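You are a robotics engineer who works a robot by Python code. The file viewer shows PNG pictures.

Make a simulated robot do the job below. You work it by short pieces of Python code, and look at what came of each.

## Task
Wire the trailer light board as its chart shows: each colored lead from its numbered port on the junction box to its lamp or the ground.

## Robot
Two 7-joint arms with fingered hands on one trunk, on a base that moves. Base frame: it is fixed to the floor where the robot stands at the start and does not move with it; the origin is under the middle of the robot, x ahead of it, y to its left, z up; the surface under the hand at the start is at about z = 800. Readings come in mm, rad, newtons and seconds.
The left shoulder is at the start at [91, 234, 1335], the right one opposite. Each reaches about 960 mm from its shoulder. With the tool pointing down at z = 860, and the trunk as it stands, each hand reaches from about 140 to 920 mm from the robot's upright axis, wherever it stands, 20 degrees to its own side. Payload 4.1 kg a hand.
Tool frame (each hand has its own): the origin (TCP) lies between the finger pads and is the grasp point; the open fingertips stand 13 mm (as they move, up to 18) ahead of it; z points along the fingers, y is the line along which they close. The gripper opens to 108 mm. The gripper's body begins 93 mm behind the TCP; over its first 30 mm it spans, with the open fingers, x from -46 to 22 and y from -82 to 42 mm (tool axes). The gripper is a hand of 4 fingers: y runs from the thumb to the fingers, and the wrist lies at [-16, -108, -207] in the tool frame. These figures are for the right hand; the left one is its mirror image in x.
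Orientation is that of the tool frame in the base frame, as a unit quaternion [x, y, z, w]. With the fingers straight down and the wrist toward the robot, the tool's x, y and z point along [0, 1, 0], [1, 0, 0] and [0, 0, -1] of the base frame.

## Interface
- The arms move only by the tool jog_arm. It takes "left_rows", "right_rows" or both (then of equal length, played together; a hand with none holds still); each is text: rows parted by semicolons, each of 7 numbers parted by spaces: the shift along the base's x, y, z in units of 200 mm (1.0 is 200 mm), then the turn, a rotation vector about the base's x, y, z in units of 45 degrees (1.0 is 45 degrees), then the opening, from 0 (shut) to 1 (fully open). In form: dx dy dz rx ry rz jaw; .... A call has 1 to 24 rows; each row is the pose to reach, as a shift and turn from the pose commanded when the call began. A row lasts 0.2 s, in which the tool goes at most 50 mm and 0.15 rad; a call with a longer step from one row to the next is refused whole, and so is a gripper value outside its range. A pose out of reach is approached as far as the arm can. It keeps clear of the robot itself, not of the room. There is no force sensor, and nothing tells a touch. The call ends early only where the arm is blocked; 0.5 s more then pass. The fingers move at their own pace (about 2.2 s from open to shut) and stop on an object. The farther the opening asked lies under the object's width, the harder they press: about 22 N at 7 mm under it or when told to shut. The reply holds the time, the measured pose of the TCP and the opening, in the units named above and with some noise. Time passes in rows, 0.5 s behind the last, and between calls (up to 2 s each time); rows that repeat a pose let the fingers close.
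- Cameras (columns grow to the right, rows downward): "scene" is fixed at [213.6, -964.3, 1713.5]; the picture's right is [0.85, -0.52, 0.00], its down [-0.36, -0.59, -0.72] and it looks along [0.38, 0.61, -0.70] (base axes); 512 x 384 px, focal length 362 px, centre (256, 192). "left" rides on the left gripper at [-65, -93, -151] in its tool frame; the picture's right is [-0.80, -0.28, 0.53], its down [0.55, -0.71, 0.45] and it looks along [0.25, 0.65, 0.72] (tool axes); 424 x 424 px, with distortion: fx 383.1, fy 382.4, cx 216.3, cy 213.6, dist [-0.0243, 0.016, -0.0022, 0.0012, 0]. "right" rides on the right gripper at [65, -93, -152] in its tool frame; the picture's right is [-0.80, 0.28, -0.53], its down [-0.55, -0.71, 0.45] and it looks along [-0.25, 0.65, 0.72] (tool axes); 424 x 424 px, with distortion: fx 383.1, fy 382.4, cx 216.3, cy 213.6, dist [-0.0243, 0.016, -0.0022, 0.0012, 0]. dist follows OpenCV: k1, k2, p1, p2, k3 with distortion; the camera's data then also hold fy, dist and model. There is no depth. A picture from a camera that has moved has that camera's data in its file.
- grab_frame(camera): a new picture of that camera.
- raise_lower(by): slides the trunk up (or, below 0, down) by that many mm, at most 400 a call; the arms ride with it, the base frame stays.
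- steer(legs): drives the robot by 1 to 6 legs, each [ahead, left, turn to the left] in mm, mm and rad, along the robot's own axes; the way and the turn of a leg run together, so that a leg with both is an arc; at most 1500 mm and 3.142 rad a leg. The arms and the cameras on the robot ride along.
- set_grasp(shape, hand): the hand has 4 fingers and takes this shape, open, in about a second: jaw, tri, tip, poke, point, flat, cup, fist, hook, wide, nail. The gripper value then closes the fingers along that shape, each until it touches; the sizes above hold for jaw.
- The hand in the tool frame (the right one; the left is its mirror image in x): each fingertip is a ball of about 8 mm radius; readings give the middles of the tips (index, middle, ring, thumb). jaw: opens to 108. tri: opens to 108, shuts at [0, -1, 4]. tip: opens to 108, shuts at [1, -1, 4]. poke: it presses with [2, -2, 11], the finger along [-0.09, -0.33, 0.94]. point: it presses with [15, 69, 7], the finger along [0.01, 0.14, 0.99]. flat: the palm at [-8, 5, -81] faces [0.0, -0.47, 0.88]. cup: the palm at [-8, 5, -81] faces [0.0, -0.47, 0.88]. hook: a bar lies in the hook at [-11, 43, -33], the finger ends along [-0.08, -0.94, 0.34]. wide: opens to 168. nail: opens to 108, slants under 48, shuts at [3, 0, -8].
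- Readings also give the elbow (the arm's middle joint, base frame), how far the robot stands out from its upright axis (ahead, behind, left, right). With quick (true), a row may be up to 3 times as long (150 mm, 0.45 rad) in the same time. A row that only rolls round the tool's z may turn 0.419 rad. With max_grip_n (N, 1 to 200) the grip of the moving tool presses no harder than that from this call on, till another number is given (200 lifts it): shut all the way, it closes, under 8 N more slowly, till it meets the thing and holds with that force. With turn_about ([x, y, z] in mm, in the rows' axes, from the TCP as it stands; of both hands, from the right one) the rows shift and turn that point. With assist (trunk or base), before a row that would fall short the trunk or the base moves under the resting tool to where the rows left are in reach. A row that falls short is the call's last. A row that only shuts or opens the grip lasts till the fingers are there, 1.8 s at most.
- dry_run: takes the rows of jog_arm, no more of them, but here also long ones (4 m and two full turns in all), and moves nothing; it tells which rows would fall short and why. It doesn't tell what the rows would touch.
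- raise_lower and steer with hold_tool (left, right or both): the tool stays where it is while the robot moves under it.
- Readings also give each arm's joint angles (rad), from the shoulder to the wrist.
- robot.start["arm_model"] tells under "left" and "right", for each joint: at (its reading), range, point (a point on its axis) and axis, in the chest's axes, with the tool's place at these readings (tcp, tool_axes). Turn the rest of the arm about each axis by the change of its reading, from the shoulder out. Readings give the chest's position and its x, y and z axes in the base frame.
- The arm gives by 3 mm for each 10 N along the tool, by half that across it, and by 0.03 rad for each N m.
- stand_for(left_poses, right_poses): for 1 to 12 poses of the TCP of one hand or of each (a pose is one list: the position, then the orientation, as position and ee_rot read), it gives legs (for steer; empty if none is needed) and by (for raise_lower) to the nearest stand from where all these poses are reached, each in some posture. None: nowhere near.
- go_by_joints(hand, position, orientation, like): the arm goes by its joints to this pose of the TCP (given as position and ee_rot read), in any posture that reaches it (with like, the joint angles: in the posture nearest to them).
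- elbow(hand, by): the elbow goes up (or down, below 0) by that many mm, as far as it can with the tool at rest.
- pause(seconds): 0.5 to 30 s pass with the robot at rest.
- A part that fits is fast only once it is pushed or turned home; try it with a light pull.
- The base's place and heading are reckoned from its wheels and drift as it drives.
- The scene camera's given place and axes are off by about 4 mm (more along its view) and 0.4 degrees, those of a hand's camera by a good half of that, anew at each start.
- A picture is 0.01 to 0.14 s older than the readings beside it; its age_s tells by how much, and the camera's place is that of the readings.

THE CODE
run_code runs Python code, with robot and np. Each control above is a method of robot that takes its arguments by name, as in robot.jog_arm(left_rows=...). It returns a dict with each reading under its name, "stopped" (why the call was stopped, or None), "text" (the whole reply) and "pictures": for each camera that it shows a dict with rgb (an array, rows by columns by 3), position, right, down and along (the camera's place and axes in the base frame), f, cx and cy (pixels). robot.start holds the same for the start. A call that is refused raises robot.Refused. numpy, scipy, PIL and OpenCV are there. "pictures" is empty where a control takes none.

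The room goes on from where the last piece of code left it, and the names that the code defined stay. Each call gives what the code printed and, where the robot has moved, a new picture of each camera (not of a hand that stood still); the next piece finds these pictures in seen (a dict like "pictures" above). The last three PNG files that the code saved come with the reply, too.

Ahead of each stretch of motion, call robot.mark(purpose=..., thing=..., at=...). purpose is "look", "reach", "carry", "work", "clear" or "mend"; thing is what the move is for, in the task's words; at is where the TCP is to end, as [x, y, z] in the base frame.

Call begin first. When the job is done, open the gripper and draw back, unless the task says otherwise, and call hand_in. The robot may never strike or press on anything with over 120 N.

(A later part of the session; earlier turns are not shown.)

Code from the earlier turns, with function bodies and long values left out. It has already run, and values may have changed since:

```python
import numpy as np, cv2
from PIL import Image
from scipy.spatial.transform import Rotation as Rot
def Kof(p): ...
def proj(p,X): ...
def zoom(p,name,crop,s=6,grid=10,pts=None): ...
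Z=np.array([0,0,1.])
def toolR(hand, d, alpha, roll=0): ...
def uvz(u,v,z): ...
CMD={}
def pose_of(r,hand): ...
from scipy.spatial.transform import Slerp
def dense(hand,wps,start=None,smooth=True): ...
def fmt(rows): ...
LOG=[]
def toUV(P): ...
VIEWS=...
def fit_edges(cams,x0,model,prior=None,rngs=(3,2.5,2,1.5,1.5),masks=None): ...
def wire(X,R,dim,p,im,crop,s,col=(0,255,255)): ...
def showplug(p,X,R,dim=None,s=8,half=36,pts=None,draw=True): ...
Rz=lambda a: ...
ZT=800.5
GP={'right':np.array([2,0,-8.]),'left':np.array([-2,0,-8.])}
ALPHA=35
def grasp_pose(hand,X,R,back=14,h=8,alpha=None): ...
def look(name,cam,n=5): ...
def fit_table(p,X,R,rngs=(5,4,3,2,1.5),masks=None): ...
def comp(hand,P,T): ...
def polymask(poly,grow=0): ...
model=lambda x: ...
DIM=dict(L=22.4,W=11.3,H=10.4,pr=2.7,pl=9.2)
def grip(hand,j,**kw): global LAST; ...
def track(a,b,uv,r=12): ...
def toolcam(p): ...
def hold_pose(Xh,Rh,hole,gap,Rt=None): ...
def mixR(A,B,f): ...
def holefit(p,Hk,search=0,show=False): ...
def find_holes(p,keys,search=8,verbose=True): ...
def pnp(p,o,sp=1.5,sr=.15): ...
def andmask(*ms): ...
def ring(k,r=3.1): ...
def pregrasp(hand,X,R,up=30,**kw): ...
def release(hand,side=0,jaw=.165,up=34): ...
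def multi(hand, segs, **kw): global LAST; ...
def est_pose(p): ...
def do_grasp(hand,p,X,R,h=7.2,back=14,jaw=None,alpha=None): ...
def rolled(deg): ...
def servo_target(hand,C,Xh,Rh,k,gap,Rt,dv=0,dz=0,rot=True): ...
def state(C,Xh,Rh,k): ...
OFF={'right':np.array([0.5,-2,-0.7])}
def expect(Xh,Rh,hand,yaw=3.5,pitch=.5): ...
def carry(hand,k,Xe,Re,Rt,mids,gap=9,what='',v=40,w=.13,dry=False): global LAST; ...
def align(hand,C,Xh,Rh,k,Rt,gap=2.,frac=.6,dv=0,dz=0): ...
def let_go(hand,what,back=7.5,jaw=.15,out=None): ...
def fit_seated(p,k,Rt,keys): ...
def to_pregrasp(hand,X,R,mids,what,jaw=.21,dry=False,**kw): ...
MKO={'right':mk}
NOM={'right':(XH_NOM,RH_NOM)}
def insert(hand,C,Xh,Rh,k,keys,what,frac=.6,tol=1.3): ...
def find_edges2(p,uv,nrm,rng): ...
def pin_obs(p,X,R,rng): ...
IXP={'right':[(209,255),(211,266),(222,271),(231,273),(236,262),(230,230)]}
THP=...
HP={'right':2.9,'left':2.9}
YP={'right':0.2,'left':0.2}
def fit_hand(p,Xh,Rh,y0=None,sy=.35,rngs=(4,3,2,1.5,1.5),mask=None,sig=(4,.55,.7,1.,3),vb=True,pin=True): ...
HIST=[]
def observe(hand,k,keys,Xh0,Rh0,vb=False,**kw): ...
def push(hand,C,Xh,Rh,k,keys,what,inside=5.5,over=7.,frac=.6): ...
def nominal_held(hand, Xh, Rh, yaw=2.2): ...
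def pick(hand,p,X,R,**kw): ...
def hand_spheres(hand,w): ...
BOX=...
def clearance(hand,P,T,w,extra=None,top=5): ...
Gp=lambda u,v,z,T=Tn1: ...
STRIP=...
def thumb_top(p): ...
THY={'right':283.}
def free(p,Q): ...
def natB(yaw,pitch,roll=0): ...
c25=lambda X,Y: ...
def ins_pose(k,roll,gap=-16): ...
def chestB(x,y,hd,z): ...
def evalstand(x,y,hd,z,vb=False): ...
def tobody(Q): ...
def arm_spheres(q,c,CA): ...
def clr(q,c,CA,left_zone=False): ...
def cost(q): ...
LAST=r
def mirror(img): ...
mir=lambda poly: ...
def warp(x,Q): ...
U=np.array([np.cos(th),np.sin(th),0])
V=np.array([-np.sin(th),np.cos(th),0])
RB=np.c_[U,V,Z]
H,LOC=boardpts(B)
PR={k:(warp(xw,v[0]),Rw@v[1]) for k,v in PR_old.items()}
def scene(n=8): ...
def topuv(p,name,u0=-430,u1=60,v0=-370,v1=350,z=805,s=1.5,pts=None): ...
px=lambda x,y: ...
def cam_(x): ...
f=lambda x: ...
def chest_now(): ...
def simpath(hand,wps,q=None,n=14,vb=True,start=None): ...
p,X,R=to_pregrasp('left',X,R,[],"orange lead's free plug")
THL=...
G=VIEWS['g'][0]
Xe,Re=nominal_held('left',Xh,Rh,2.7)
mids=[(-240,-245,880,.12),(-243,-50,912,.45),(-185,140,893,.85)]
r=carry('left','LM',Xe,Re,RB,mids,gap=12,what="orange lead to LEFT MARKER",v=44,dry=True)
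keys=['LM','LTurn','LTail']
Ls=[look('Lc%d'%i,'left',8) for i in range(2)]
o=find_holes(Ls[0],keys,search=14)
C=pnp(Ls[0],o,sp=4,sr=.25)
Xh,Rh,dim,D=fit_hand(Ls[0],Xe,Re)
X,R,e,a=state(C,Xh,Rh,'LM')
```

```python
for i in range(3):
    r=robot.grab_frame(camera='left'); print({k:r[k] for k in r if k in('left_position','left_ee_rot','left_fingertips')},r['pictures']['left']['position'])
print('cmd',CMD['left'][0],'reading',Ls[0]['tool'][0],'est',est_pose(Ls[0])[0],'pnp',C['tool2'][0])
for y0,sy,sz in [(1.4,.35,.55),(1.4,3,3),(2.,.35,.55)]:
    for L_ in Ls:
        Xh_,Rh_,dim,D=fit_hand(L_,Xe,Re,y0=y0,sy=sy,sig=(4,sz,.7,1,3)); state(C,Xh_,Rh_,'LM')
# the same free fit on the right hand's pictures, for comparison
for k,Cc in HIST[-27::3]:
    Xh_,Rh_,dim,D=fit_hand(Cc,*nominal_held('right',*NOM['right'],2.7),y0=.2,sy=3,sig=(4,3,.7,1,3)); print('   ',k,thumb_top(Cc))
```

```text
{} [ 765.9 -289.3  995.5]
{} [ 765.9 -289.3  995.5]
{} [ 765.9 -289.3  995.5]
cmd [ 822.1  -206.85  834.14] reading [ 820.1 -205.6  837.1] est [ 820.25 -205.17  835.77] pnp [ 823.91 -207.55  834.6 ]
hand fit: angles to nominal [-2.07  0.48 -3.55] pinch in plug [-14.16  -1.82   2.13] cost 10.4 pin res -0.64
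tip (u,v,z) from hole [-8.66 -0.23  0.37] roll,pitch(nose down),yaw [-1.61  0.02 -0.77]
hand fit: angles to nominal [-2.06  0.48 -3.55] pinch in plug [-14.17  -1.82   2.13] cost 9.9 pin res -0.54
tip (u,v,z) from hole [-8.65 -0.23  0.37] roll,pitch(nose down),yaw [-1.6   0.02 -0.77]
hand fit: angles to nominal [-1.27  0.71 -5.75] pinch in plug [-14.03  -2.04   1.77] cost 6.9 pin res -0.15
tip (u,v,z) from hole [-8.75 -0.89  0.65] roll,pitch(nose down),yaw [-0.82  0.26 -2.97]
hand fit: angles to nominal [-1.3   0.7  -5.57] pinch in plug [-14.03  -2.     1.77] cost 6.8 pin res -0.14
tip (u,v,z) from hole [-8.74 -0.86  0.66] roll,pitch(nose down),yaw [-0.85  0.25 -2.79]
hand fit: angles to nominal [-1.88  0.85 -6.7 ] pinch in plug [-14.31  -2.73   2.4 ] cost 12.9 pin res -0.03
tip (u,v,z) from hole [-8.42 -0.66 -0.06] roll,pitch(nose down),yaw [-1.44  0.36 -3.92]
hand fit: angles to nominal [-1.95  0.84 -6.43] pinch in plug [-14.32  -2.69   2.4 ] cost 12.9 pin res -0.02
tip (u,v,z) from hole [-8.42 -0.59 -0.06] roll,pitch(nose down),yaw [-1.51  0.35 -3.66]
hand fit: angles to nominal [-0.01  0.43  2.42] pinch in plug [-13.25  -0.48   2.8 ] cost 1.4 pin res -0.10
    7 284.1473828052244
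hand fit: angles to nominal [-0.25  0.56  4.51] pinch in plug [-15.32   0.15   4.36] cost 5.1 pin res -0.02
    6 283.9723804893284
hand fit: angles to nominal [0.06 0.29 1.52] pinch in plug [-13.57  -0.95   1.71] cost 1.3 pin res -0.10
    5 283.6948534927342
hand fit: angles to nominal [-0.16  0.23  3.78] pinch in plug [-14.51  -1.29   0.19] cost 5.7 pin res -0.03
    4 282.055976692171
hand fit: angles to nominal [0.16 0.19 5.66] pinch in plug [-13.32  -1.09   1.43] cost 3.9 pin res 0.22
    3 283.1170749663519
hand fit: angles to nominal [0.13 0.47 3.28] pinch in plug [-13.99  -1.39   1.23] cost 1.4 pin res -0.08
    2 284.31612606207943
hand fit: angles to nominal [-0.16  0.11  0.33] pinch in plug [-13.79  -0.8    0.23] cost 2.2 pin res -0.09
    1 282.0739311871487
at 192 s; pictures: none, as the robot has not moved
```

```python
YP['left']=1.7; HP['left']=2.5
def observe(hand,k,keys,Xh0,Rh0,vb=False,**kw):
    p=look('tmp',hand); C=pnp(p,find_holes(p,keys,search=14,verbose=vb),sp=3.5,sr=.2); HIST.append((k,C))
    Xh,Rh,dim,D=fit_hand(p,Xh0,Rh0,**kw)
    X,R,e,a=state(C,Xh,Rh,k)
    a_=showplug(C,X,R,None,5,46,draw=False);b_=showplug(C,X,R,None,5,46,proj(C,ring(k)))
    STRIP.append(np.vstack([a_,b_])); Image.fromarray(np.hstack(STRIP[-3:])).save('a.png')
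    return C,Xh,Rh,e
STRIP=[]
Xh_,Rh_,_,_=fit_hand(Ls[1],Xe,Re,y0=1.4,sy=3,sig=(4,3,.7,1,3))
C,Xh,Rh,e=observe('left','LM',keys,Xh_,Rh_)
print('camera to LM direction',RB.T@(H['LM']-C['position'])/np.linalg.norm(H['LM']-C['position']))
if np.hypot(e[1],e[2])<2 and -11<e[0]<-6:
    C,Xh,Rh,e,ok=push('left',C,Xh,Rh,'LM',['LTurn','LTail'],"orange plug into LEFT MARKER"); print(ok)
```

```text
hand fit: angles to nominal [-1.91  0.55 -4.05] pinch in plug [-14.14  -1.85   2.02] cost 8.9 pin res -0.47
pnp ['LM', 'LTurn', 'LTail'] [ 3.8  -1.96 -2.49  0.15 -0.14 -0.11] max res 0.01 sd [0.1  0.1  0.11]
hand fit: angles to nominal [-2.62  0.93 -6.62] pinch in plug [-14.24  -2.53   2.07] cost 11.9 pin res -0.01
tip (u,v,z) from hole [-8.51 -0.86  0.23] roll,pitch(nose down),yaw [-2.19  0.4  -3.85]
camera to LM direction [ 0.32  0.5  -0.8 ]
tip (u,v,z) from hole [-8.51 -0.86  0.23] roll,pitch(nose down),yaw [-2.19  0.4  -3.85]
left n 5 err [-2.6  0.6 -0. ] rot err [ 0.28  0.18 -0.09] w 9.7 q [-0.023, 0.325, 0.325, 1.534, -0.555, -1.67, 2.464] clock 193.6
pnp ['LTurn', 'LTail'] [ 2.53 -1.07  0.44  0.1  -0.02 -0.21] max res 0.02 sd [0.49 0.56 0.45]
hand fit: angles to nominal [-2.91  1.16 -7.71] pinch in plug [-13.36  -2.49   1.89] cost 11.3 pin res -0.79
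tip (u,v,z) from hole [ 2.79 -0.93 -0.04] roll,pitch(nose down),yaw [-2.61  0.6  -3.03]
left n 4 err [-6.   2.4 -0.3] rot err [0.25 0.18 0.02] w 8.7 q [-0.009, 0.337, 0.33, 1.506, -0.546, -1.66, 2.463]
pnp ['LTurn', 'LTail'] [ 2.02 -1.7   0.91  0.13 -0.03 -0.31] max res 0.02 sd [0.48 0.62 0.47]
hand fit: angles to nominal [ -3.47   1.5  -10.65] pinch in plug [-12.28  -2.28   0.81] cost 11.3 pin res -0.15
tip (u,v,z) from hole [ 8.58 -2.1   1.12] roll,pitch(nose down),yaw [-3.21  0.83 -5.96]
False
at 195 s; pictures: scene, left, a.png
```

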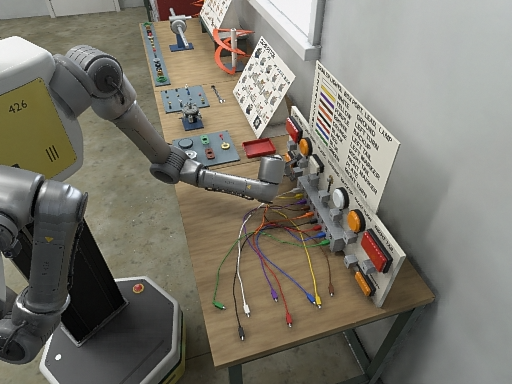

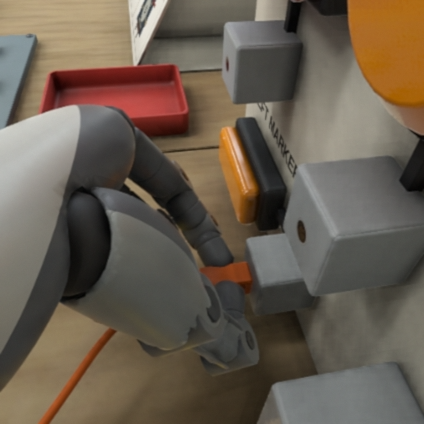

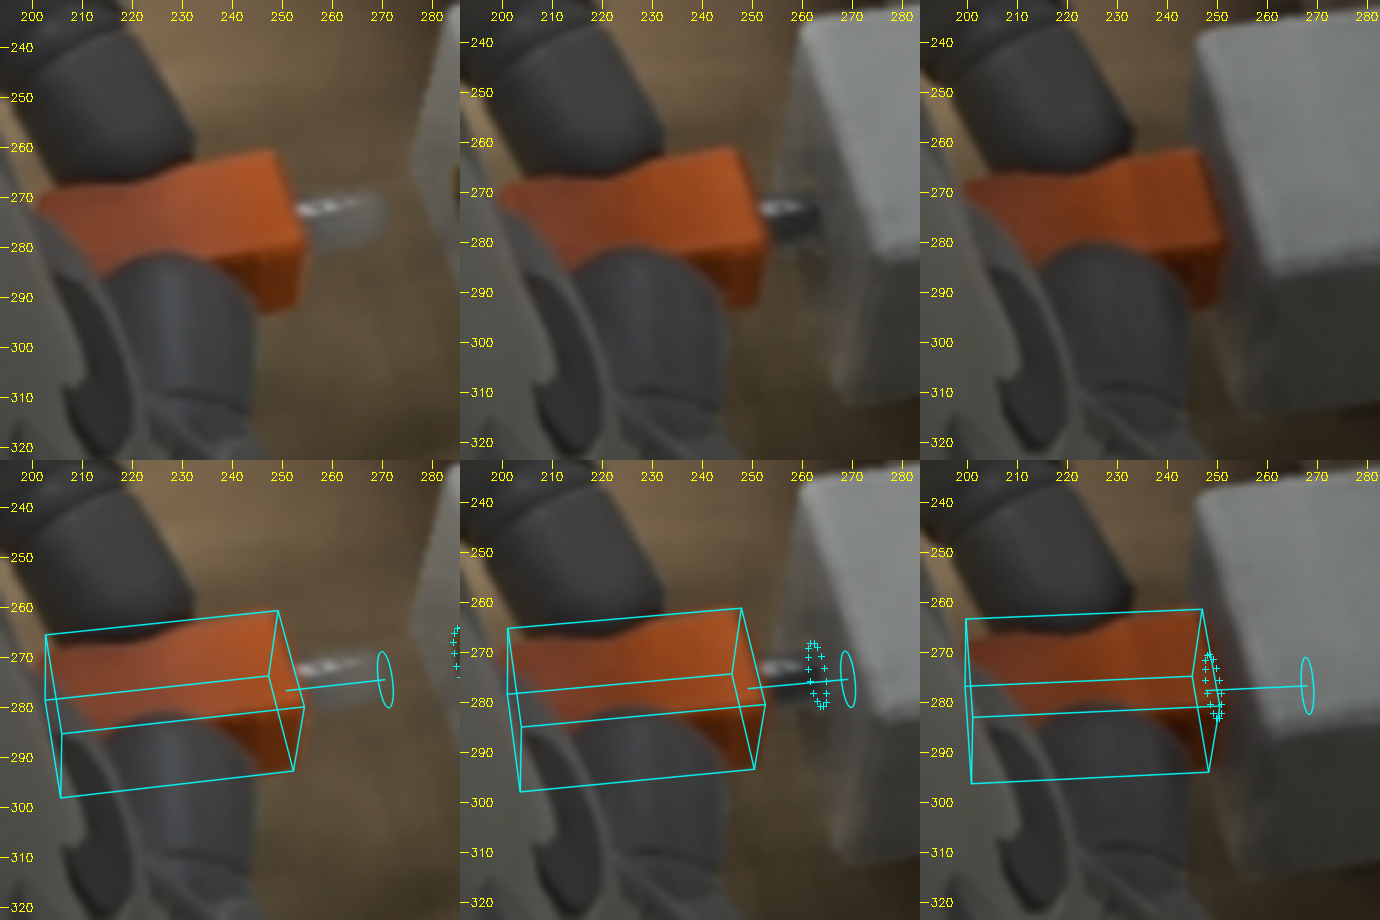

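```python
def cube_wire(k,p,im,crop,s,a=14):
    for (v1,z1,u1),(v2,z2,u2) in [((-a,-a,0),(a,-a,0)),((a,-a,0),(a,a,0)),((a,a,0),(-a,a,0)),((-a,a,0),(-a,-a,0)),((-a,a,0),(-a,a,30)),((a,a,0),(a,a,30)),((-a,-a,0),(-a,-a,30))]:
        q=proj(p,[H[k]+v1*V+z1*Z+u1*U,H[k]+v2*V+z2*Z+u2*U]); q=((q-crop[:2]+.5)*s-.5).round().astype(int); cv2.line(im,tuple(map(int,q[0])),tuple(map(int,q[1])),(255,0,255),1)
ims=[]
for Cc in (HIST[-3][1],HIST[-1][1]):
    c=proj(Cc,H['LM'])[0].astype(int); crop=np.array([c[0]-55,c[1]-55,c[0]+45,c[1]+50]); im=zoom(Cc,None,tuple(crop),8,10); cube_wire('LM',Cc,im,crop,8); ims.append(im)
wire(H['LM']-.2*U,RB,DIM,Cc,ims[1],tuple(crop),8)
Image.fromarray(np.hstack(ims)).save('a.png')
print([ (l['right_position'] ,) for l in LOG[-1:]])
```

```text
[([-53.4, -632.5, 1311.3],)]
at 195 s; pictures: a.png
```

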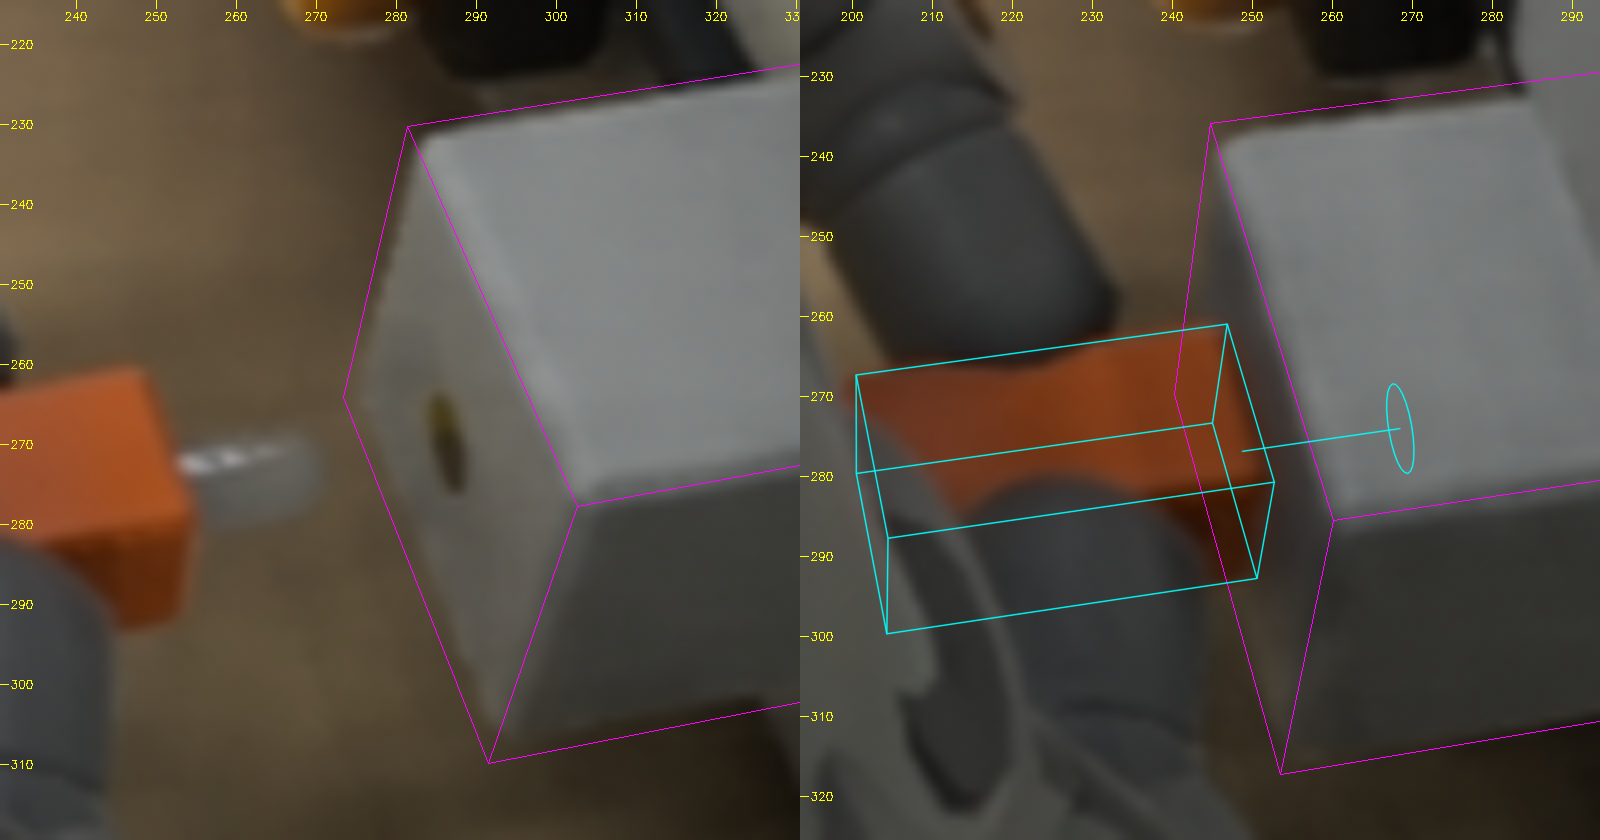

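```python
P2,T2=Cc['tool2']; Xs=T2.T@(H['LM']-.3*U-P2); Rs_=T2.T@RB
print('pinch in seated plug',Rs_.T@(GP['left']-Xs),np.degrees(Rot.from_matrix(NOM['left'][1].T@Rs_).as_rotvec()))
S=scene(); topuv(S,'a.png',-430,60,-370,300,s=1.7,pts=[v[0] for v in PR.values()])
def plugbox(X,R):
    c=np.array([toUV(X+R@[a,b,0]) for a in(-30,9.8) for b in(-5.6,5.6)]); return (c[:,0].min(),c[:,0].max(),c[:,1].min(),c[:,1].max(),800,811)
BOX['plugs']=(-33,0,-126,126,832,843)
for n in ['brown','yellow','blue']:
    X,R=PR[n]
    for dy in (0,8,15):
      for al in (35,28):
        P,T=grasp_pose('left',X,Rz(np.radians(dy))@R,alpha=al); Pp,Tp=pregrasp('left',X,Rz(np.radians(dy))@R,alpha=al)
        print(n,dy,al,[c for c in clearance('left',P,T,22,top=8) if c[2]!='table'][:3],'| pre',[c for c in clearance('left',Pp,Tp,22,top=8) if c[2]!='table'][:2])
```

```text
pinch in seated plug [-13.3   -2.03   2.37] [-0.33  0.4  -4.72]
brown 0 35 [(4.0, 'ring', 'sRM'), (7.5, 'palm', 'sRM'), (8.0, 'middle', 'sRM')] | pre [(15.7, 'palm', 'sRTurn'), (20.5, 'ring', 'sRTurn')]
brown 0 28 [(8.1, 'ring', 'sRM'), (8.9, 'palm', 'sRTurn'), (11.6, 'middle', 'sRM')] | pre [(18.3, 'palm', 'sRTurn'), (21.4, 'ring', 'sRTurn')]
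brown 8 35 [(15.2, 'palm', 'jbox'), (15.9, 'index', 'sRM'), (15.9, 'middle', 'sRM')] | pre [(28.1, 'palm', 'sRTurn'), (29.1, 'palm', 'jbox')]
brown 8 28 [(17.4, 'palm', 'sRTurn'), (17.6, 'ring', 'sRM'), (17.9, 'middle', 'sRM')] | pre [(29.6, 'palm', 'sRTurn'), (32.0, 'ring', 'sRTurn')]
brown 15 35 [(18.2, 'index', 'sRM'), (19.8, 'palm', 'jbox'), (23.6, 'middle', 'sRM')] | pre [(34.8, 'index', 'sRM'), (37.0, 'palm', 'jbox')]
brown 15 28 [(20.5, 'index', 'sRM'), (23.5, 'index', 'marker-1'), (24.2, 'middle', 'sRM')] | pre [(37.0, 'index', 'sRM'), (39.8, 'palm', 'sRTurn')]
yellow 0 35 [(59.8, 'palm', 'sRM'), (60.8, 'ring', 'sRM')] | pre [(74.7, 'palm', 'sRTurn'), (77.5, 'palm', 'jbox')]
yellow 0 28 [(63.2, 'ring', 'sRM'), (64.0, 'palm', 'sRM'), (64.6, 'palm', 'sRTurn')] | pre [(77.7, 'palm', 'sRTurn'), (78.9, 'index', 'sRTail')]
yellow 8 35 [(68.2, 'palm', 'plugs'), (71.2, 'index', 'sRM')] | pre [(83.3, 'index', 'sRTail'), (86.9, 'index', 'sRM')]
yellow 8 28 [(71.5, 'index', 'marker-1'), (72.9, 'middle', 'sRM')] | pre [(82.8, 'index', 'sRTail'), (88.7, 'index', 'marker-1')]
yellow 15 35 [(72.5, 'palm', 'plugs'), (72.8, 'index', 'sRM')] | pre [(87.2, 'index', 'sRTail'), (89.0, 'index', 'sRM')]
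yellow 15 28 [(74.1, 'index', 'sRM'), (75.0, 'index', 'marker-1')] | pre [(86.2, 'index', 'sRTail'), (90.5, 'index', 'sRM')]
blue 0 35 [(80.4, 'palm', 'plugs'), (81.3, 'ring', 'plugs')] | pre [(98.6, 'index', 'sRM'), (103.5, 'index', 'sRTail')]
blue 0 28 [(81.4, 'index', 'sRM'), (86.0, 'ring', 'plugs')] | pre [(98.8, 'index', 'sRM'), (101.6, 'index', 'sRTail')]
blue 8 35 [(86.8, 'index', 'sRM'), (91.7, 'palm', 'plugs')] | pre [(103.6, 'index', 'sRM'), (109.2, 'index', 'sRTail')]
blue 8 28 [(86.0, 'index', 'sRM'), (95.1, 'ring', 'plugs')] | pre [(103.1, 'index', 'sRM'), (106.9, 'index', 'sRTail')]
blue 15 35 [(92.3, 'index', 'sRM'), (102.2, 'ring', 'plugs')] | pre [(108.3, 'index', 'sRM'), (114.4, 'index', 'sRTail')]
blue 15 28 [(91.0, 'index', 'sRM'), (101.9, 'index', 'marker-1')] | pre [(107.4, 'index', 'sRM'), (111.7, 'index', 'sRTail')]
at 195 s; pictures: a.png
```

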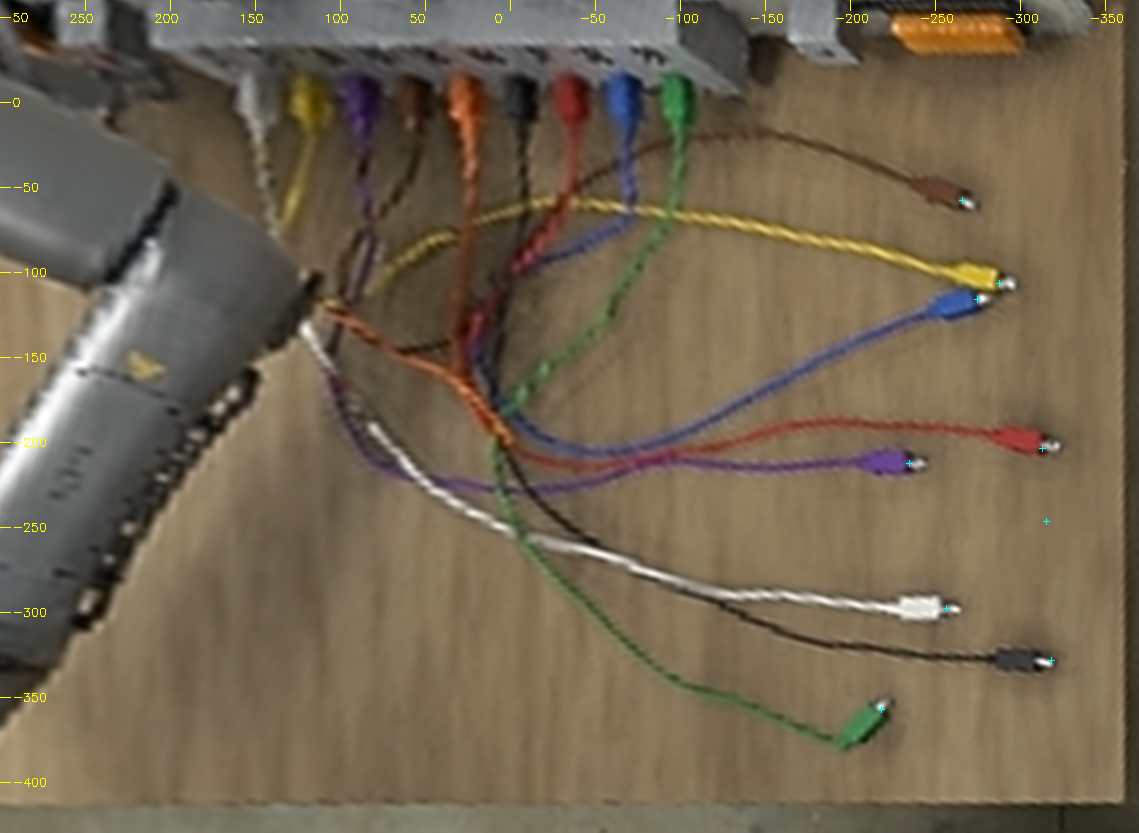

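```python
YP['left']=1.8; HP['left']=2.45
DY=0
def grasp_pose(hand,X,R,back=14,h=8,alpha=None):
    d=R[:,0].copy(); d[2]=0; d/=np.linalg.norm(d); T=toolR(hand,Rz(np.radians(DY))@d,alpha or ALPHA); G=X-back*d; G[2]=ZT+h
    return G-T@GP[hand],T
let_go('left',"orange plug in LEFT MARKER")
Lq=look('Lq','left',6); C=pnp(Lq,find_holes(Lq,['LTurn','LTail'],search=14,verbose=False),sp=3.5,sr=.2)
Image.fromarray(showplug(C,H['LM']-.3*U,RB,None,7,50)).save('b.png')
DY=7
X,R=PR['brown']
mids=[(-105,120,915,.22),(-125,-90,915,.7),(-95,-215,875,.97)]
to_pregrasp('left',X,R,mids,"brown lead's free plug",jaw=.19,dry=True)
Pp,Tp=pregrasp('left',X,R); P,T,_=CMD['left']
wp=[(uvz(*m[:3]),mixR(T,Tp,m[3]),.19) for m in mids]+[(Pp,Tp,.19)]
def pathclear(wp,w=22,hand='left',n=40,start=None):
    Pd,Rd,_=dense(hand,wp,start=start); out=[]
    for i in np.linspace(0,399,n).astype(int): out.append(clearance(hand,Pd[i],Rd[i].as_matrix(),w,top=1)[0]+(tuple(toUV(Pd[i]).round()),))
    return sorted(out)[:4]
print(pathclear(wp)); simpath('left',wp,n=7)
```

```text
left n 7 err [-0.2  0.2  0.4] rot err [ 0.26 -0.04 -0.08] w 17.3 q [-0.037, 0.323, 0.33, 1.646, -0.56, -1.747, 2.407] clock 197.2
pnp ['LTurn', 'LTail'] [ 2.52 -0.82 -0.61  0.09 -0.02 -0.22] max res 0.02 sd [0.38 0.36 0.46]
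17 rows: every row is in reach
left fingertips at the last pose, as now bent (base frame): [[662.0, -635.0, 839.0], [659.0, -596.0, 868.0], [665.0, -577.0, 865.0], [634.0, -619.0, 839.0]]
[(20.8, 'thumb', 'jbox', (np.float64(-18.0), np.float64(204.0), np.float64(864.0))), (24.9, 'palm', 'sRTurn', (np.float64(-70.0), np.float64(-253.0), np.float64(831.0))), (32.9, 'thumb', 'jbox', (np.float64(-32.0), np.float64(194.0), np.float64(872.0))), (34.6, 'palm', 'sRTurn', (np.float64(-79.0), np.float64(-242.0), np.float64(846.0)))]
[-18. 204. 864.] q [-0.03  0.32  0.33  1.64 -0.56 -1.75  2.41] m 0.26 e 0.0 elbow [-426.  244.  957.] wrist [-140.   82. 1022.]
[-88. 145. 908.] q [-0.15  0.26  0.17  1.98 -0.6  -1.79  2.24] m 0.22 e 0.0 elbow [-475.  269.  950.] wrist [-239.   63. 1066.]
[-117.   86.  915.] q [-0.21  0.27  0.03  2.1  -0.58 -1.7   2.13] m 0.30 e 0.0 elbow [-488.  286.  951.] wrist [-286.   50. 1074.]
[-130.   20.  915.] q [-0.2   0.32 -0.08  2.12 -0.51 -1.59  2.03] m 0.39 e 0.0 elbow [-476.  291.  955.] wrist [-302.   31. 1074.]
[-131.  -51.  915.] q [-0.14  0.39 -0.15  2.09 -0.39 -1.46  1.92] m 0.42 e 0.0 elbow [-443.  286.  961.] wrist [-292.    9. 1074.]
[-119. -120.  912.] q [-0.05  0.48 -0.19  2.01 -0.2  -1.29  1.79] m 0.50 e 0.0 elbow [-396.  273.  975.] wrist [-256.  -18. 1072.]
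[-101. -192.  887.] q [ 0.08  0.57 -0.26  1.81  0.01 -1.04  1.63] m 0.70 e 0.0 elbow [-347.  246.  993.] wrist [-204.  -56. 1047.]
[ -70. -253.  831.] q [ 0.24  0.56 -0.35  1.46  0.13 -0.77  1.5 ] m 0.96 e 0.0 elbow [-321.  191. 1004.] wrist [-151. -102.  991.]
at 197 s; pictures: scene, left, b.png
```

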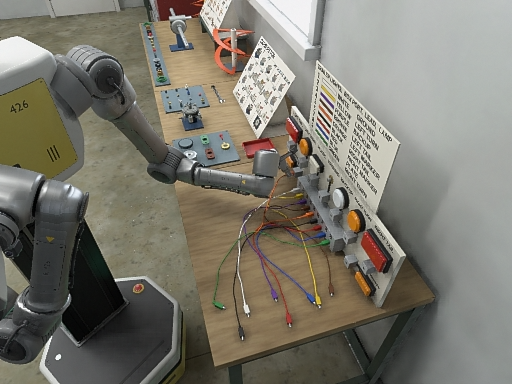

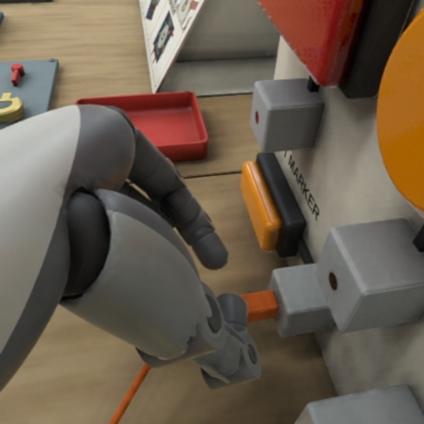

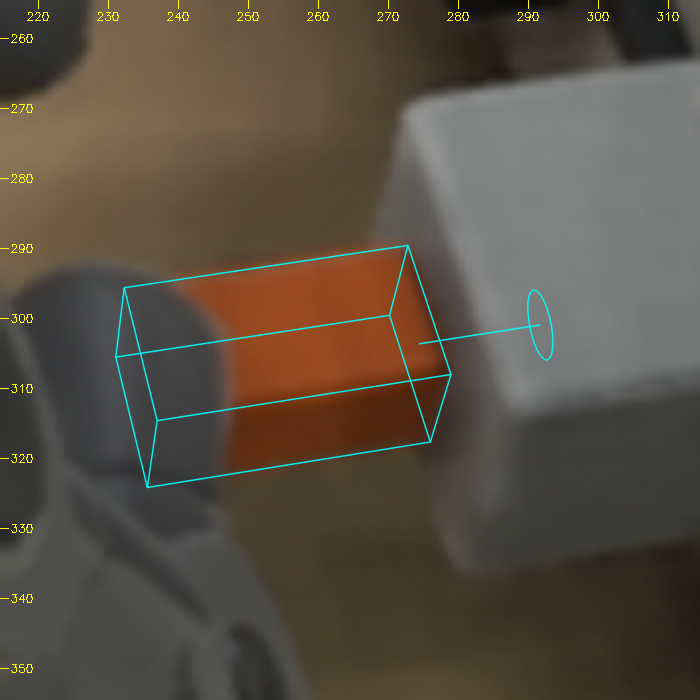

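```python
p,X,R=to_pregrasp('left',X,R,mids,"brown lead's free plug",jaw=.19)
C=pnp(p,find_holes(p,['RM','RTurn','RTail','BK'],search=12),sp=3.5,sr=.2)
Pg,Tg=grasp_pose('left',X,R); print(clearance('left',Pg,Tg,21,top=6))
Image.fromarray(np.hstack([showplug(p,X,R,None,7,55,draw=False),showplug(p,X,R,None,7,55)])).save('a.png')
```

```text
left n 17 err [-1.2  0.8  1.3] rot err [-0.31  0.11 -0.19] w 20.6 q [0.22, 0.562, -0.339, 1.489, 0.131, -0.764, 1.504]
plug moved [ 0.33 -1.1   0.  ] yaw -123.83967887208489 uv [ -57.22 -267.17  805.7 ]
  RM [ 81.5  190.54] off [-0.23 -7.26] depth 0.83 ring 0.232 rad 3.07
  RTail [194.8   44.16] off [ 1.38 -2.16] depth 0.98 ring 0.004 rad 3.12
pnp ['RTail'] [ 0.15  0.74 -0.87 -0.    0.    0.  ] max res 0.00 sd [2.45 2.15 1.4 ]
[(-0.1, 'thumb', 'table'), (0.2, 'index', 'table'), (10.0, 'ring', 'table'), (12.6, 'ring', 'sRM'), (13.0, 'middle', 'sRM'), (14.1, 'index', 'sRM')]
at 201 s; pictures: scene, left, a.png
```

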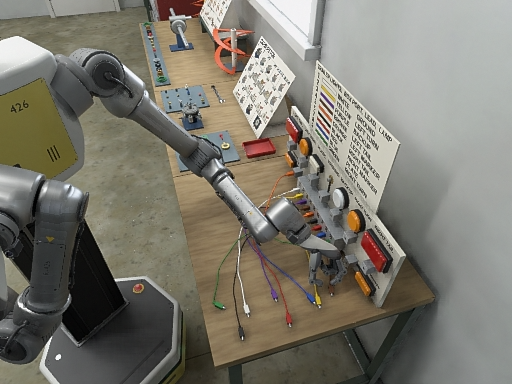

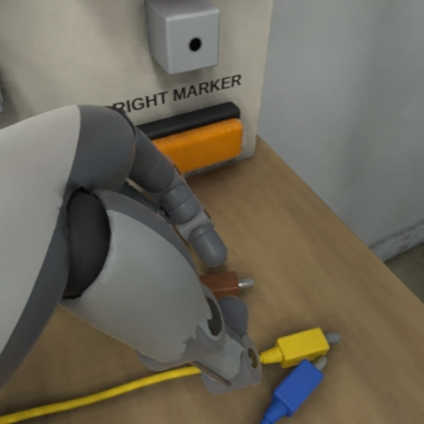

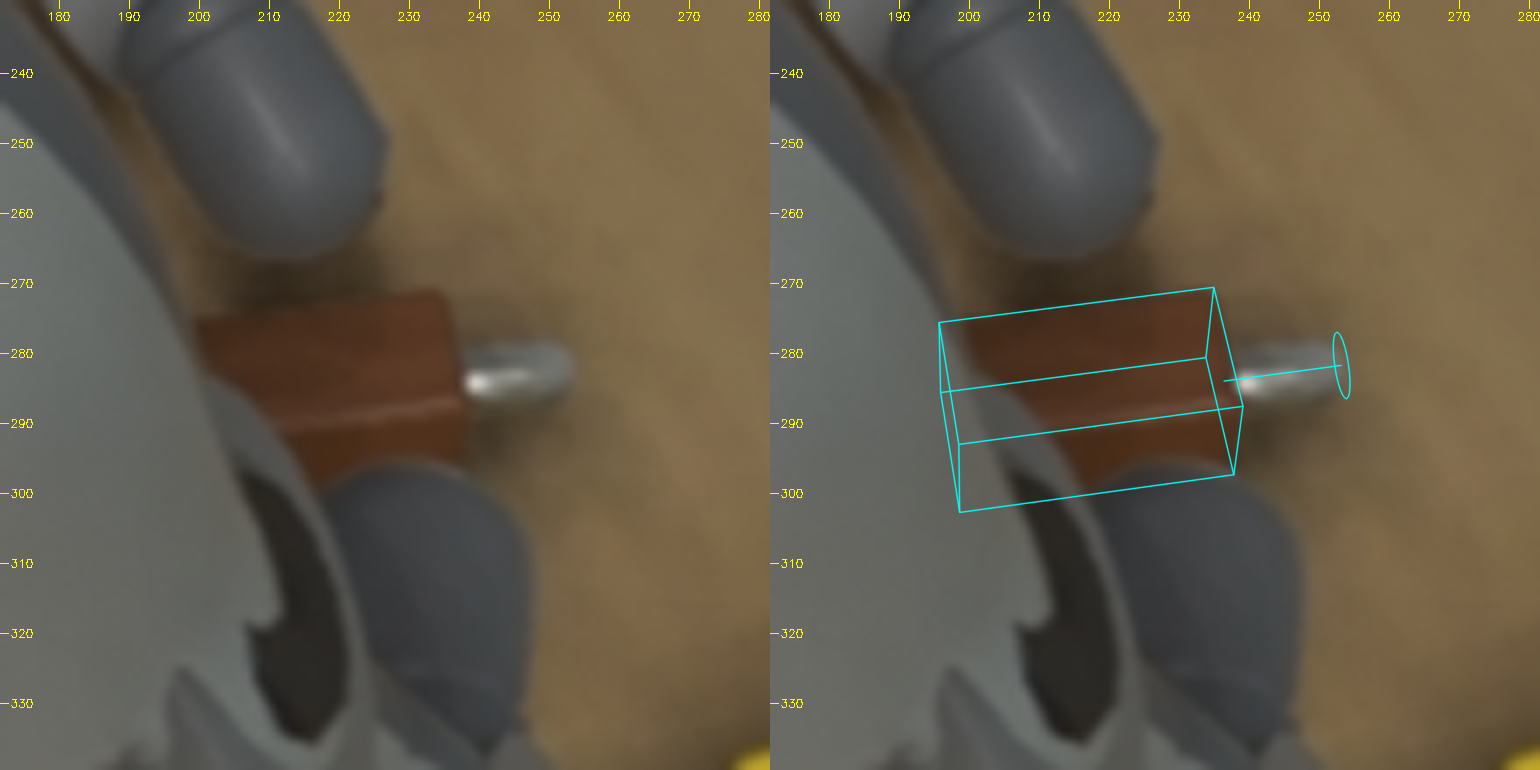

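```python
def pick(hand,p,X,R,**kw):
    G=do_grasp(hand,p,X,R,**kw)
    Xn,Rn=NOM[hand]; R1=Rn@Rz(np.radians(-DY*.8)); X1=Xn-14*Rn[:,0]+14*R1[:,0]
    Xh,Rh,_,D=fit_hand(G,X1,R1,y0=.9,sy=.6)
    Image.fromarray(np.hstack([showplug(toolcam(G),Xh,Rh,None,6,46,draw=False),showplug(toolcam(G),Xh,Rh,None,6,46,D[0][2][D[0][4]>.1])])).save('b.png')
    pin=Rh.T@(GP[hand]-Xh); ok=21.5<G['tips'][0,1]-G['tips'][3,1]<30 and -17.5<pin[0]<-11.5 and pin[2]<4.2 and abs(pin[1]+.9)<1.6
    print('hold ok',ok)
    return Xh,Rh,ok
Xh,Rh,ok=pick('left',p,X,R,jaw=.19)
S=scene(); topuv(S,'a.png',-430,60,-370,300,s=1.5)
```

```text
offset [ 1.16 -0.77 -0.68]
left n 6 err [-0.5  1.5  3. ] rot err [-0.44  0.02  0.21] w 8.7 q [0.262, 0.529, -0.335, 1.33, 0.127, -0.661, 1.484] clock 203.2
[[ -2.4  11.6  -6.7]
 [ -1.8 -12.9  -9.3]]
hand fit: angles to nominal [ 0.46  0.04 -8.36] pinch in plug [-14.45   0.08   2.45] cost 5.0 pin res 0.00
hold ok True
at 203 s; pictures: scene, left, b.png, a.png
```

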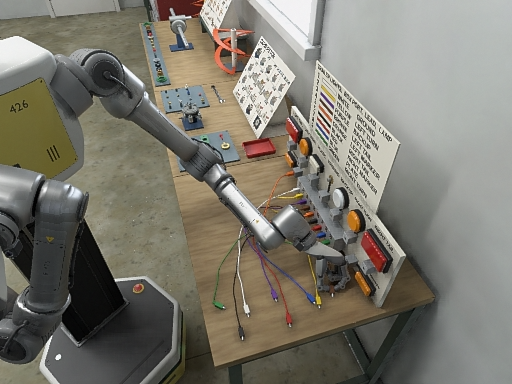

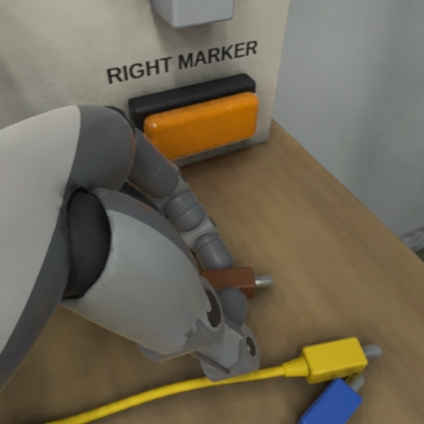

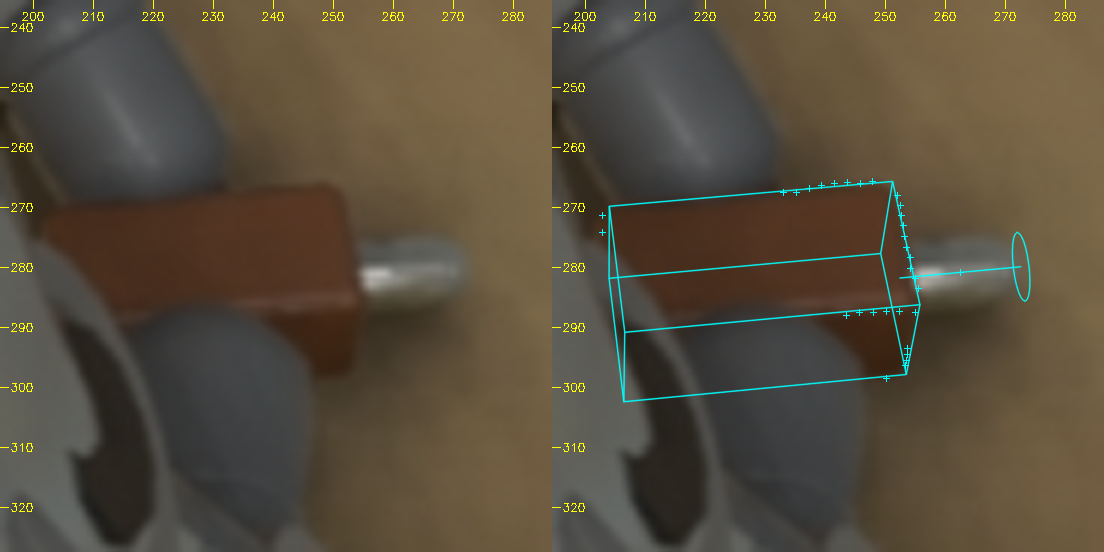

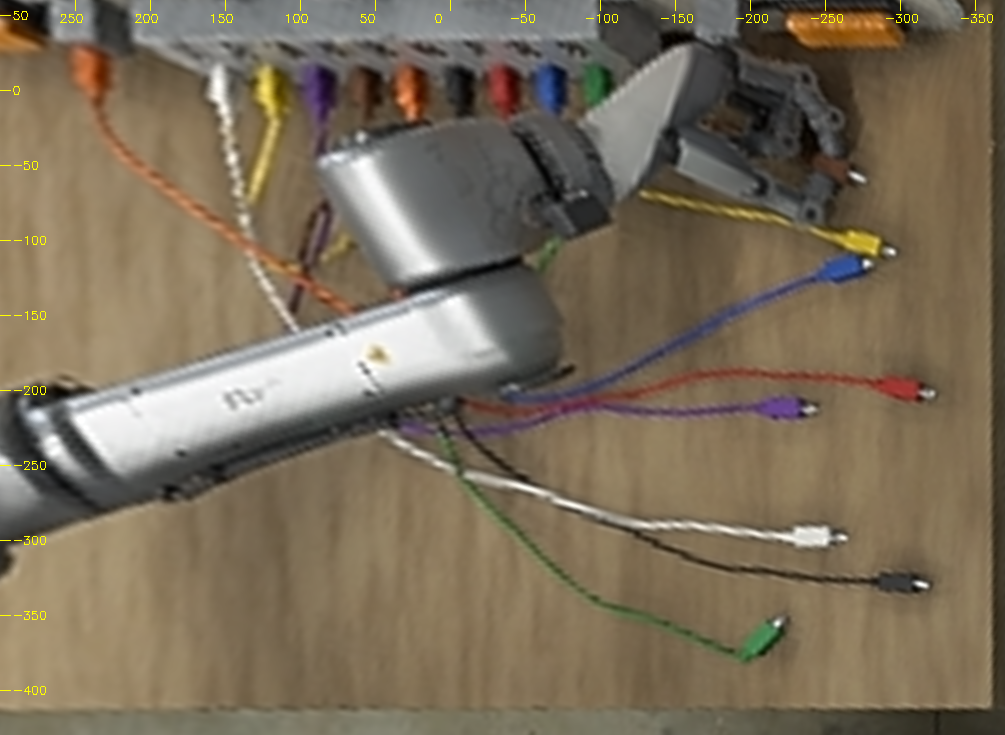

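```python
def runpath(hand,wp,v=44,w=.13,v0=7,v1=5,dry=False,jaw=0,**kw):
    global LAST
    P0,T0,_=CMD[hand]; Pd,Rd,Jd=dense(hand,wp)
    s=np.r_[0,np.cumsum(np.linalg.norm(np.diff(Pd,axis=0),axis=1))]
    vl=np.minimum(v,np.minimum(v0+.55*s,v1+.6*(s[-1]-s)))
    c=np.maximum(np.diff(s)/vl[1:],(Rd[1:]*Rd[:-1].inv()).magnitude()/w)+1e-9; c=np.r_[0,np.cumsum(c)]
    n=int(np.ceil(c[-1])); assert n<=24,n
    idx=np.interp(np.arange(1,n+1)/n*c[-1],c,np.arange(len(c))); sl=Slerp(np.arange(len(c)),Rd)
    rows=[np.r_[(np.array([np.interp(x,np.arange(len(c)),Pd[:,i]) for i in range(3)])-P0)/200,(sl(min(x,len(c)-1))*Rot.from_matrix(T0).inv()).as_rotvec()/(np.pi/4),jaw] for x in idx]
    if dry:
        r=robot.dry_run(**{hand+'_rows':fmt(rows)}); print(n,r['text'].split('\nleft fingertips')[0]); return 'every row is in reach' in r['text']
    r=robot.jog_arm(**{hand+'_rows':fmt(rows)},**kw); LAST=r; P,T=wp[-1][:2]; CMD[hand]=[np.array(P,float),T,jaw]
    Pm,Tm=pose_of(r,hand); print(hand,'n',n,'err',(Pm-P).round(1),'rot err',np.degrees(Rot.from_matrix(Tm@T.T).as_rotvec()).round(2),'w',r[hand+'_width'],'q',r[hand+'_joint angles'],'clock',r['clock'])
    if r['stopped']: print('STOPPED',r['stopped'],r['text'])
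    LOG.append({k_:v_ for k_,v_ in r.items() if k_!='pictures'})
def carry_wp(k,Xe,Re,Rt,mids,gap=7,lift=None,off=None):
    P,T=hold_pose(Xe,Re,H[k],gap,Rt); P=P+(OFF['left'] if off is None else off); Ps,Ts,_=CMD['left']
    return [(Ps+(22*Z if lift is None else lift),Ts,0)]+[(uvz(*m[:3]),mixR(Ts,T,m[3]),0) for m in mids]+[(P-22*U+10*Z,T,0),(P,T,0)]
Xe,Re=nominal_held('left',Xh,Rh,6)
OFFL=-1.5*U-.3*V-.3*Z
WP=carry_wp('LTail',Xe,Re,RB,[(-110,-248,845,.03),(-222,-190,860,.16),(-258,-45,897,.45),(-228,75,918,.7),(-150,215,930,.93)],lift=16*Z-6*U,off=OFFL)
print(pathclear(WP[:5],w=10)[1:]); simpath('left',WP,n=8)
if runpath('left',WP[:5],dry=True,v1=14):
    robot.mark(purpose="carry",thing="brown lead to LEFT TAIL",at=WP[-1][0].round().tolist())
    runpath('left',WP[:5],v1=14,max_grip_n=200)
    S=scene(); zoom(S,'a.png',(190,150,380,350),5,10)
```

```text
[(11.8, 'thumb', 'table', (np.float64(-57.0), np.float64(-257.0), np.float64(813.0))), (20.2, 'palm', 'sRTurn', (np.float64(-64.0), np.float64(-257.0), np.float64(822.0))), (29.4, 'thumb', 'table', (np.float64(-75.0), np.float64(-255.0), np.float64(830.0)))]
[ -52. -257.  799.] q [ 0.27  0.52 -0.34  1.31  0.13 -0.66  1.48] m 0.92 e 0.0 elbow [-322.  171. 1003.] wrist [-134. -107.  960.]
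[-137. -240.  850.] q [ 0.12  0.43 -0.31  1.69 -0.1  -0.98  1.62] m 0.82 e 0.0 elbow [-375.  204.  973.] wrist [-234. -100. 1010.]
[-223. -185.  861.] q [-0.07  0.26 -0.35  1.94 -0.43 -1.21  1.77] m 0.58 e 0.0 elbow [-470.  235.  944.] wrist [-349.  -69. 1021.]
[-246.  -99.  883.] q [-0.22  0.14 -0.32  2.1  -0.67 -1.4   1.9 ] m 0.42 e 0.0 elbow [-542.  258.  941.] wrist [-402.  -27. 1043.]
[-259.  -16.  903.] q [-0.33  0.04 -0.28  2.2  -0.85 -1.56  2.  ] m 0.31 e 0.0 elbow [-597.  266.  946.] wrist [-429.    3. 1062.]
[-231.   67.  917.] q [-0.33 -0.   -0.12  2.24 -0.89 -1.69  2.07] m 0.28 e 0.0 elbow [-604.  259.  945.] wrist [-399.   31. 1076.]
[-189.  166.  927.] q [-0.3   0.04  0.14  2.24 -0.8  -1.79  2.11] m 0.22 e 0.0 elbow [-581.  266.  944.] wrist [-340.   84. 1086.]
[-116.  238.  928.] q [-0.19  0.16  0.39  2.08 -0.67 -1.83  2.15] m 0.18 e 0.0 elbow [-513.  266.  944.] wrist [-245.  125. 1087.]
[-18. 273. 906.] q [-0.07  0.31  0.51  1.76 -0.56 -1.73  2.22] m 0.27 e 0.0 elbow [-434.  261.  958.] wrist [-137.  149. 1065.]
15 every row is in reach
left n 15 err [-1.7  1.5  0. ] rot err [0.07 0.19 0.2 ] w 6.0 q [-0.335, 0.194, -0.223, 2.262, -0.777, -1.852, 2.241] clock 206.8
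at 207 s; pictures: scene, left, a.png
```

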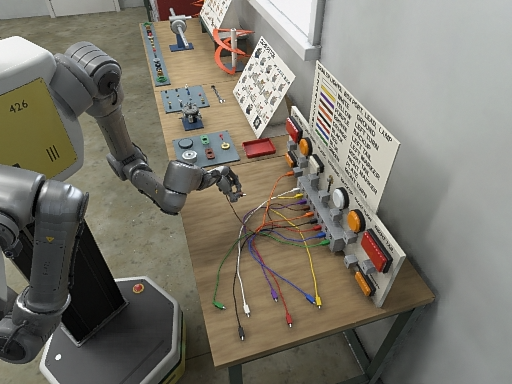

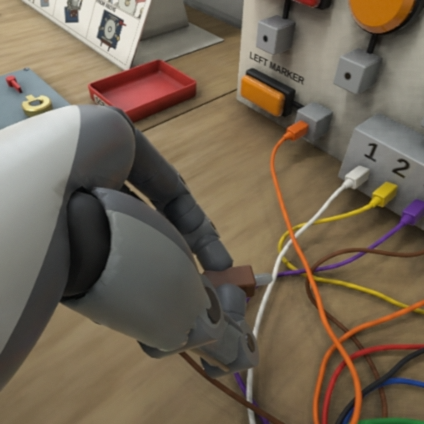

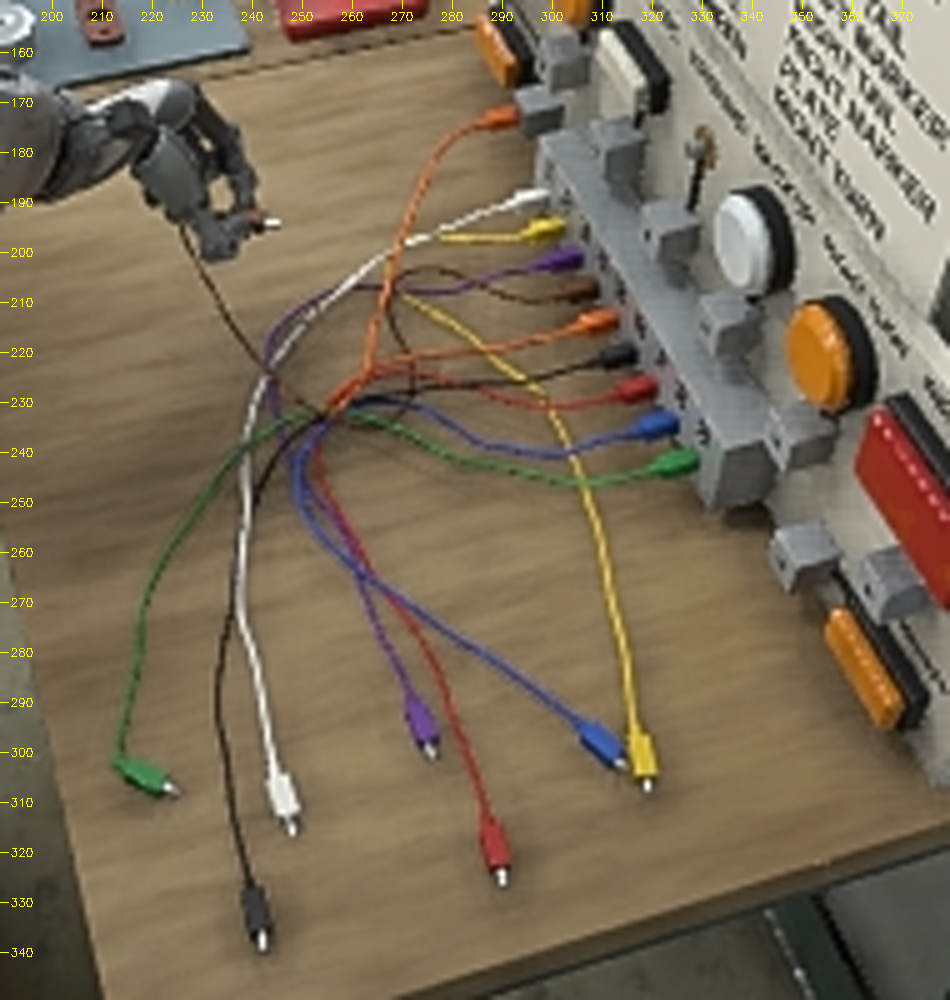

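```python
STRIP=[]
if runpath('left',WP[5:],dry=True,v0=14):
    runpath('left',WP[5:],v0=14)
    S=scene(); zoom(S,'b.png',(190,130,380,350),4,10)
    p=look('tmp','left'); print('thumb',thumb_top(p),p['tips'][[0,3]])
    C,Xh,Rh,e=observe('left','LTail',['LTail','LM','LTurn'],Xe,Re,vb=True)
```

```text
11 every row is in reach
left n 11 err [-1.7  1.8  1.4] rot err [0.08 0.14 0.2 ] w 6.2 q [-0.073, 0.314, 0.522, 1.765, -0.559, -1.733, 2.215] clock 209.6
thumb 285.6224142863806 [[ -3.5  10.2  -6.7]
 [ -0.6 -11.4  -9.5]]
  LTail [282.91 272.88] off [-9.92 -2.58] depth 0.51 ring 0.017 rad 2.90
pnp ['LTail'] [ 3.57 -3.31  0.07  0.    0.   -0.  ] max res 0.00 sd [1.51 1.53 2.99]
hand fit: angles to nominal [  0.66   0.39 -13.19] pinch in plug [-14.12  -1.63   0.54] cost 40.6 pin res -0.91
tip (u,v,z) from hole [-6.68 -4.3   2.97] roll,pitch(nose down),yaw [ 0.7   0.23 -6.99]
at 210 s; pictures: scene, left, b.png, a.png
```

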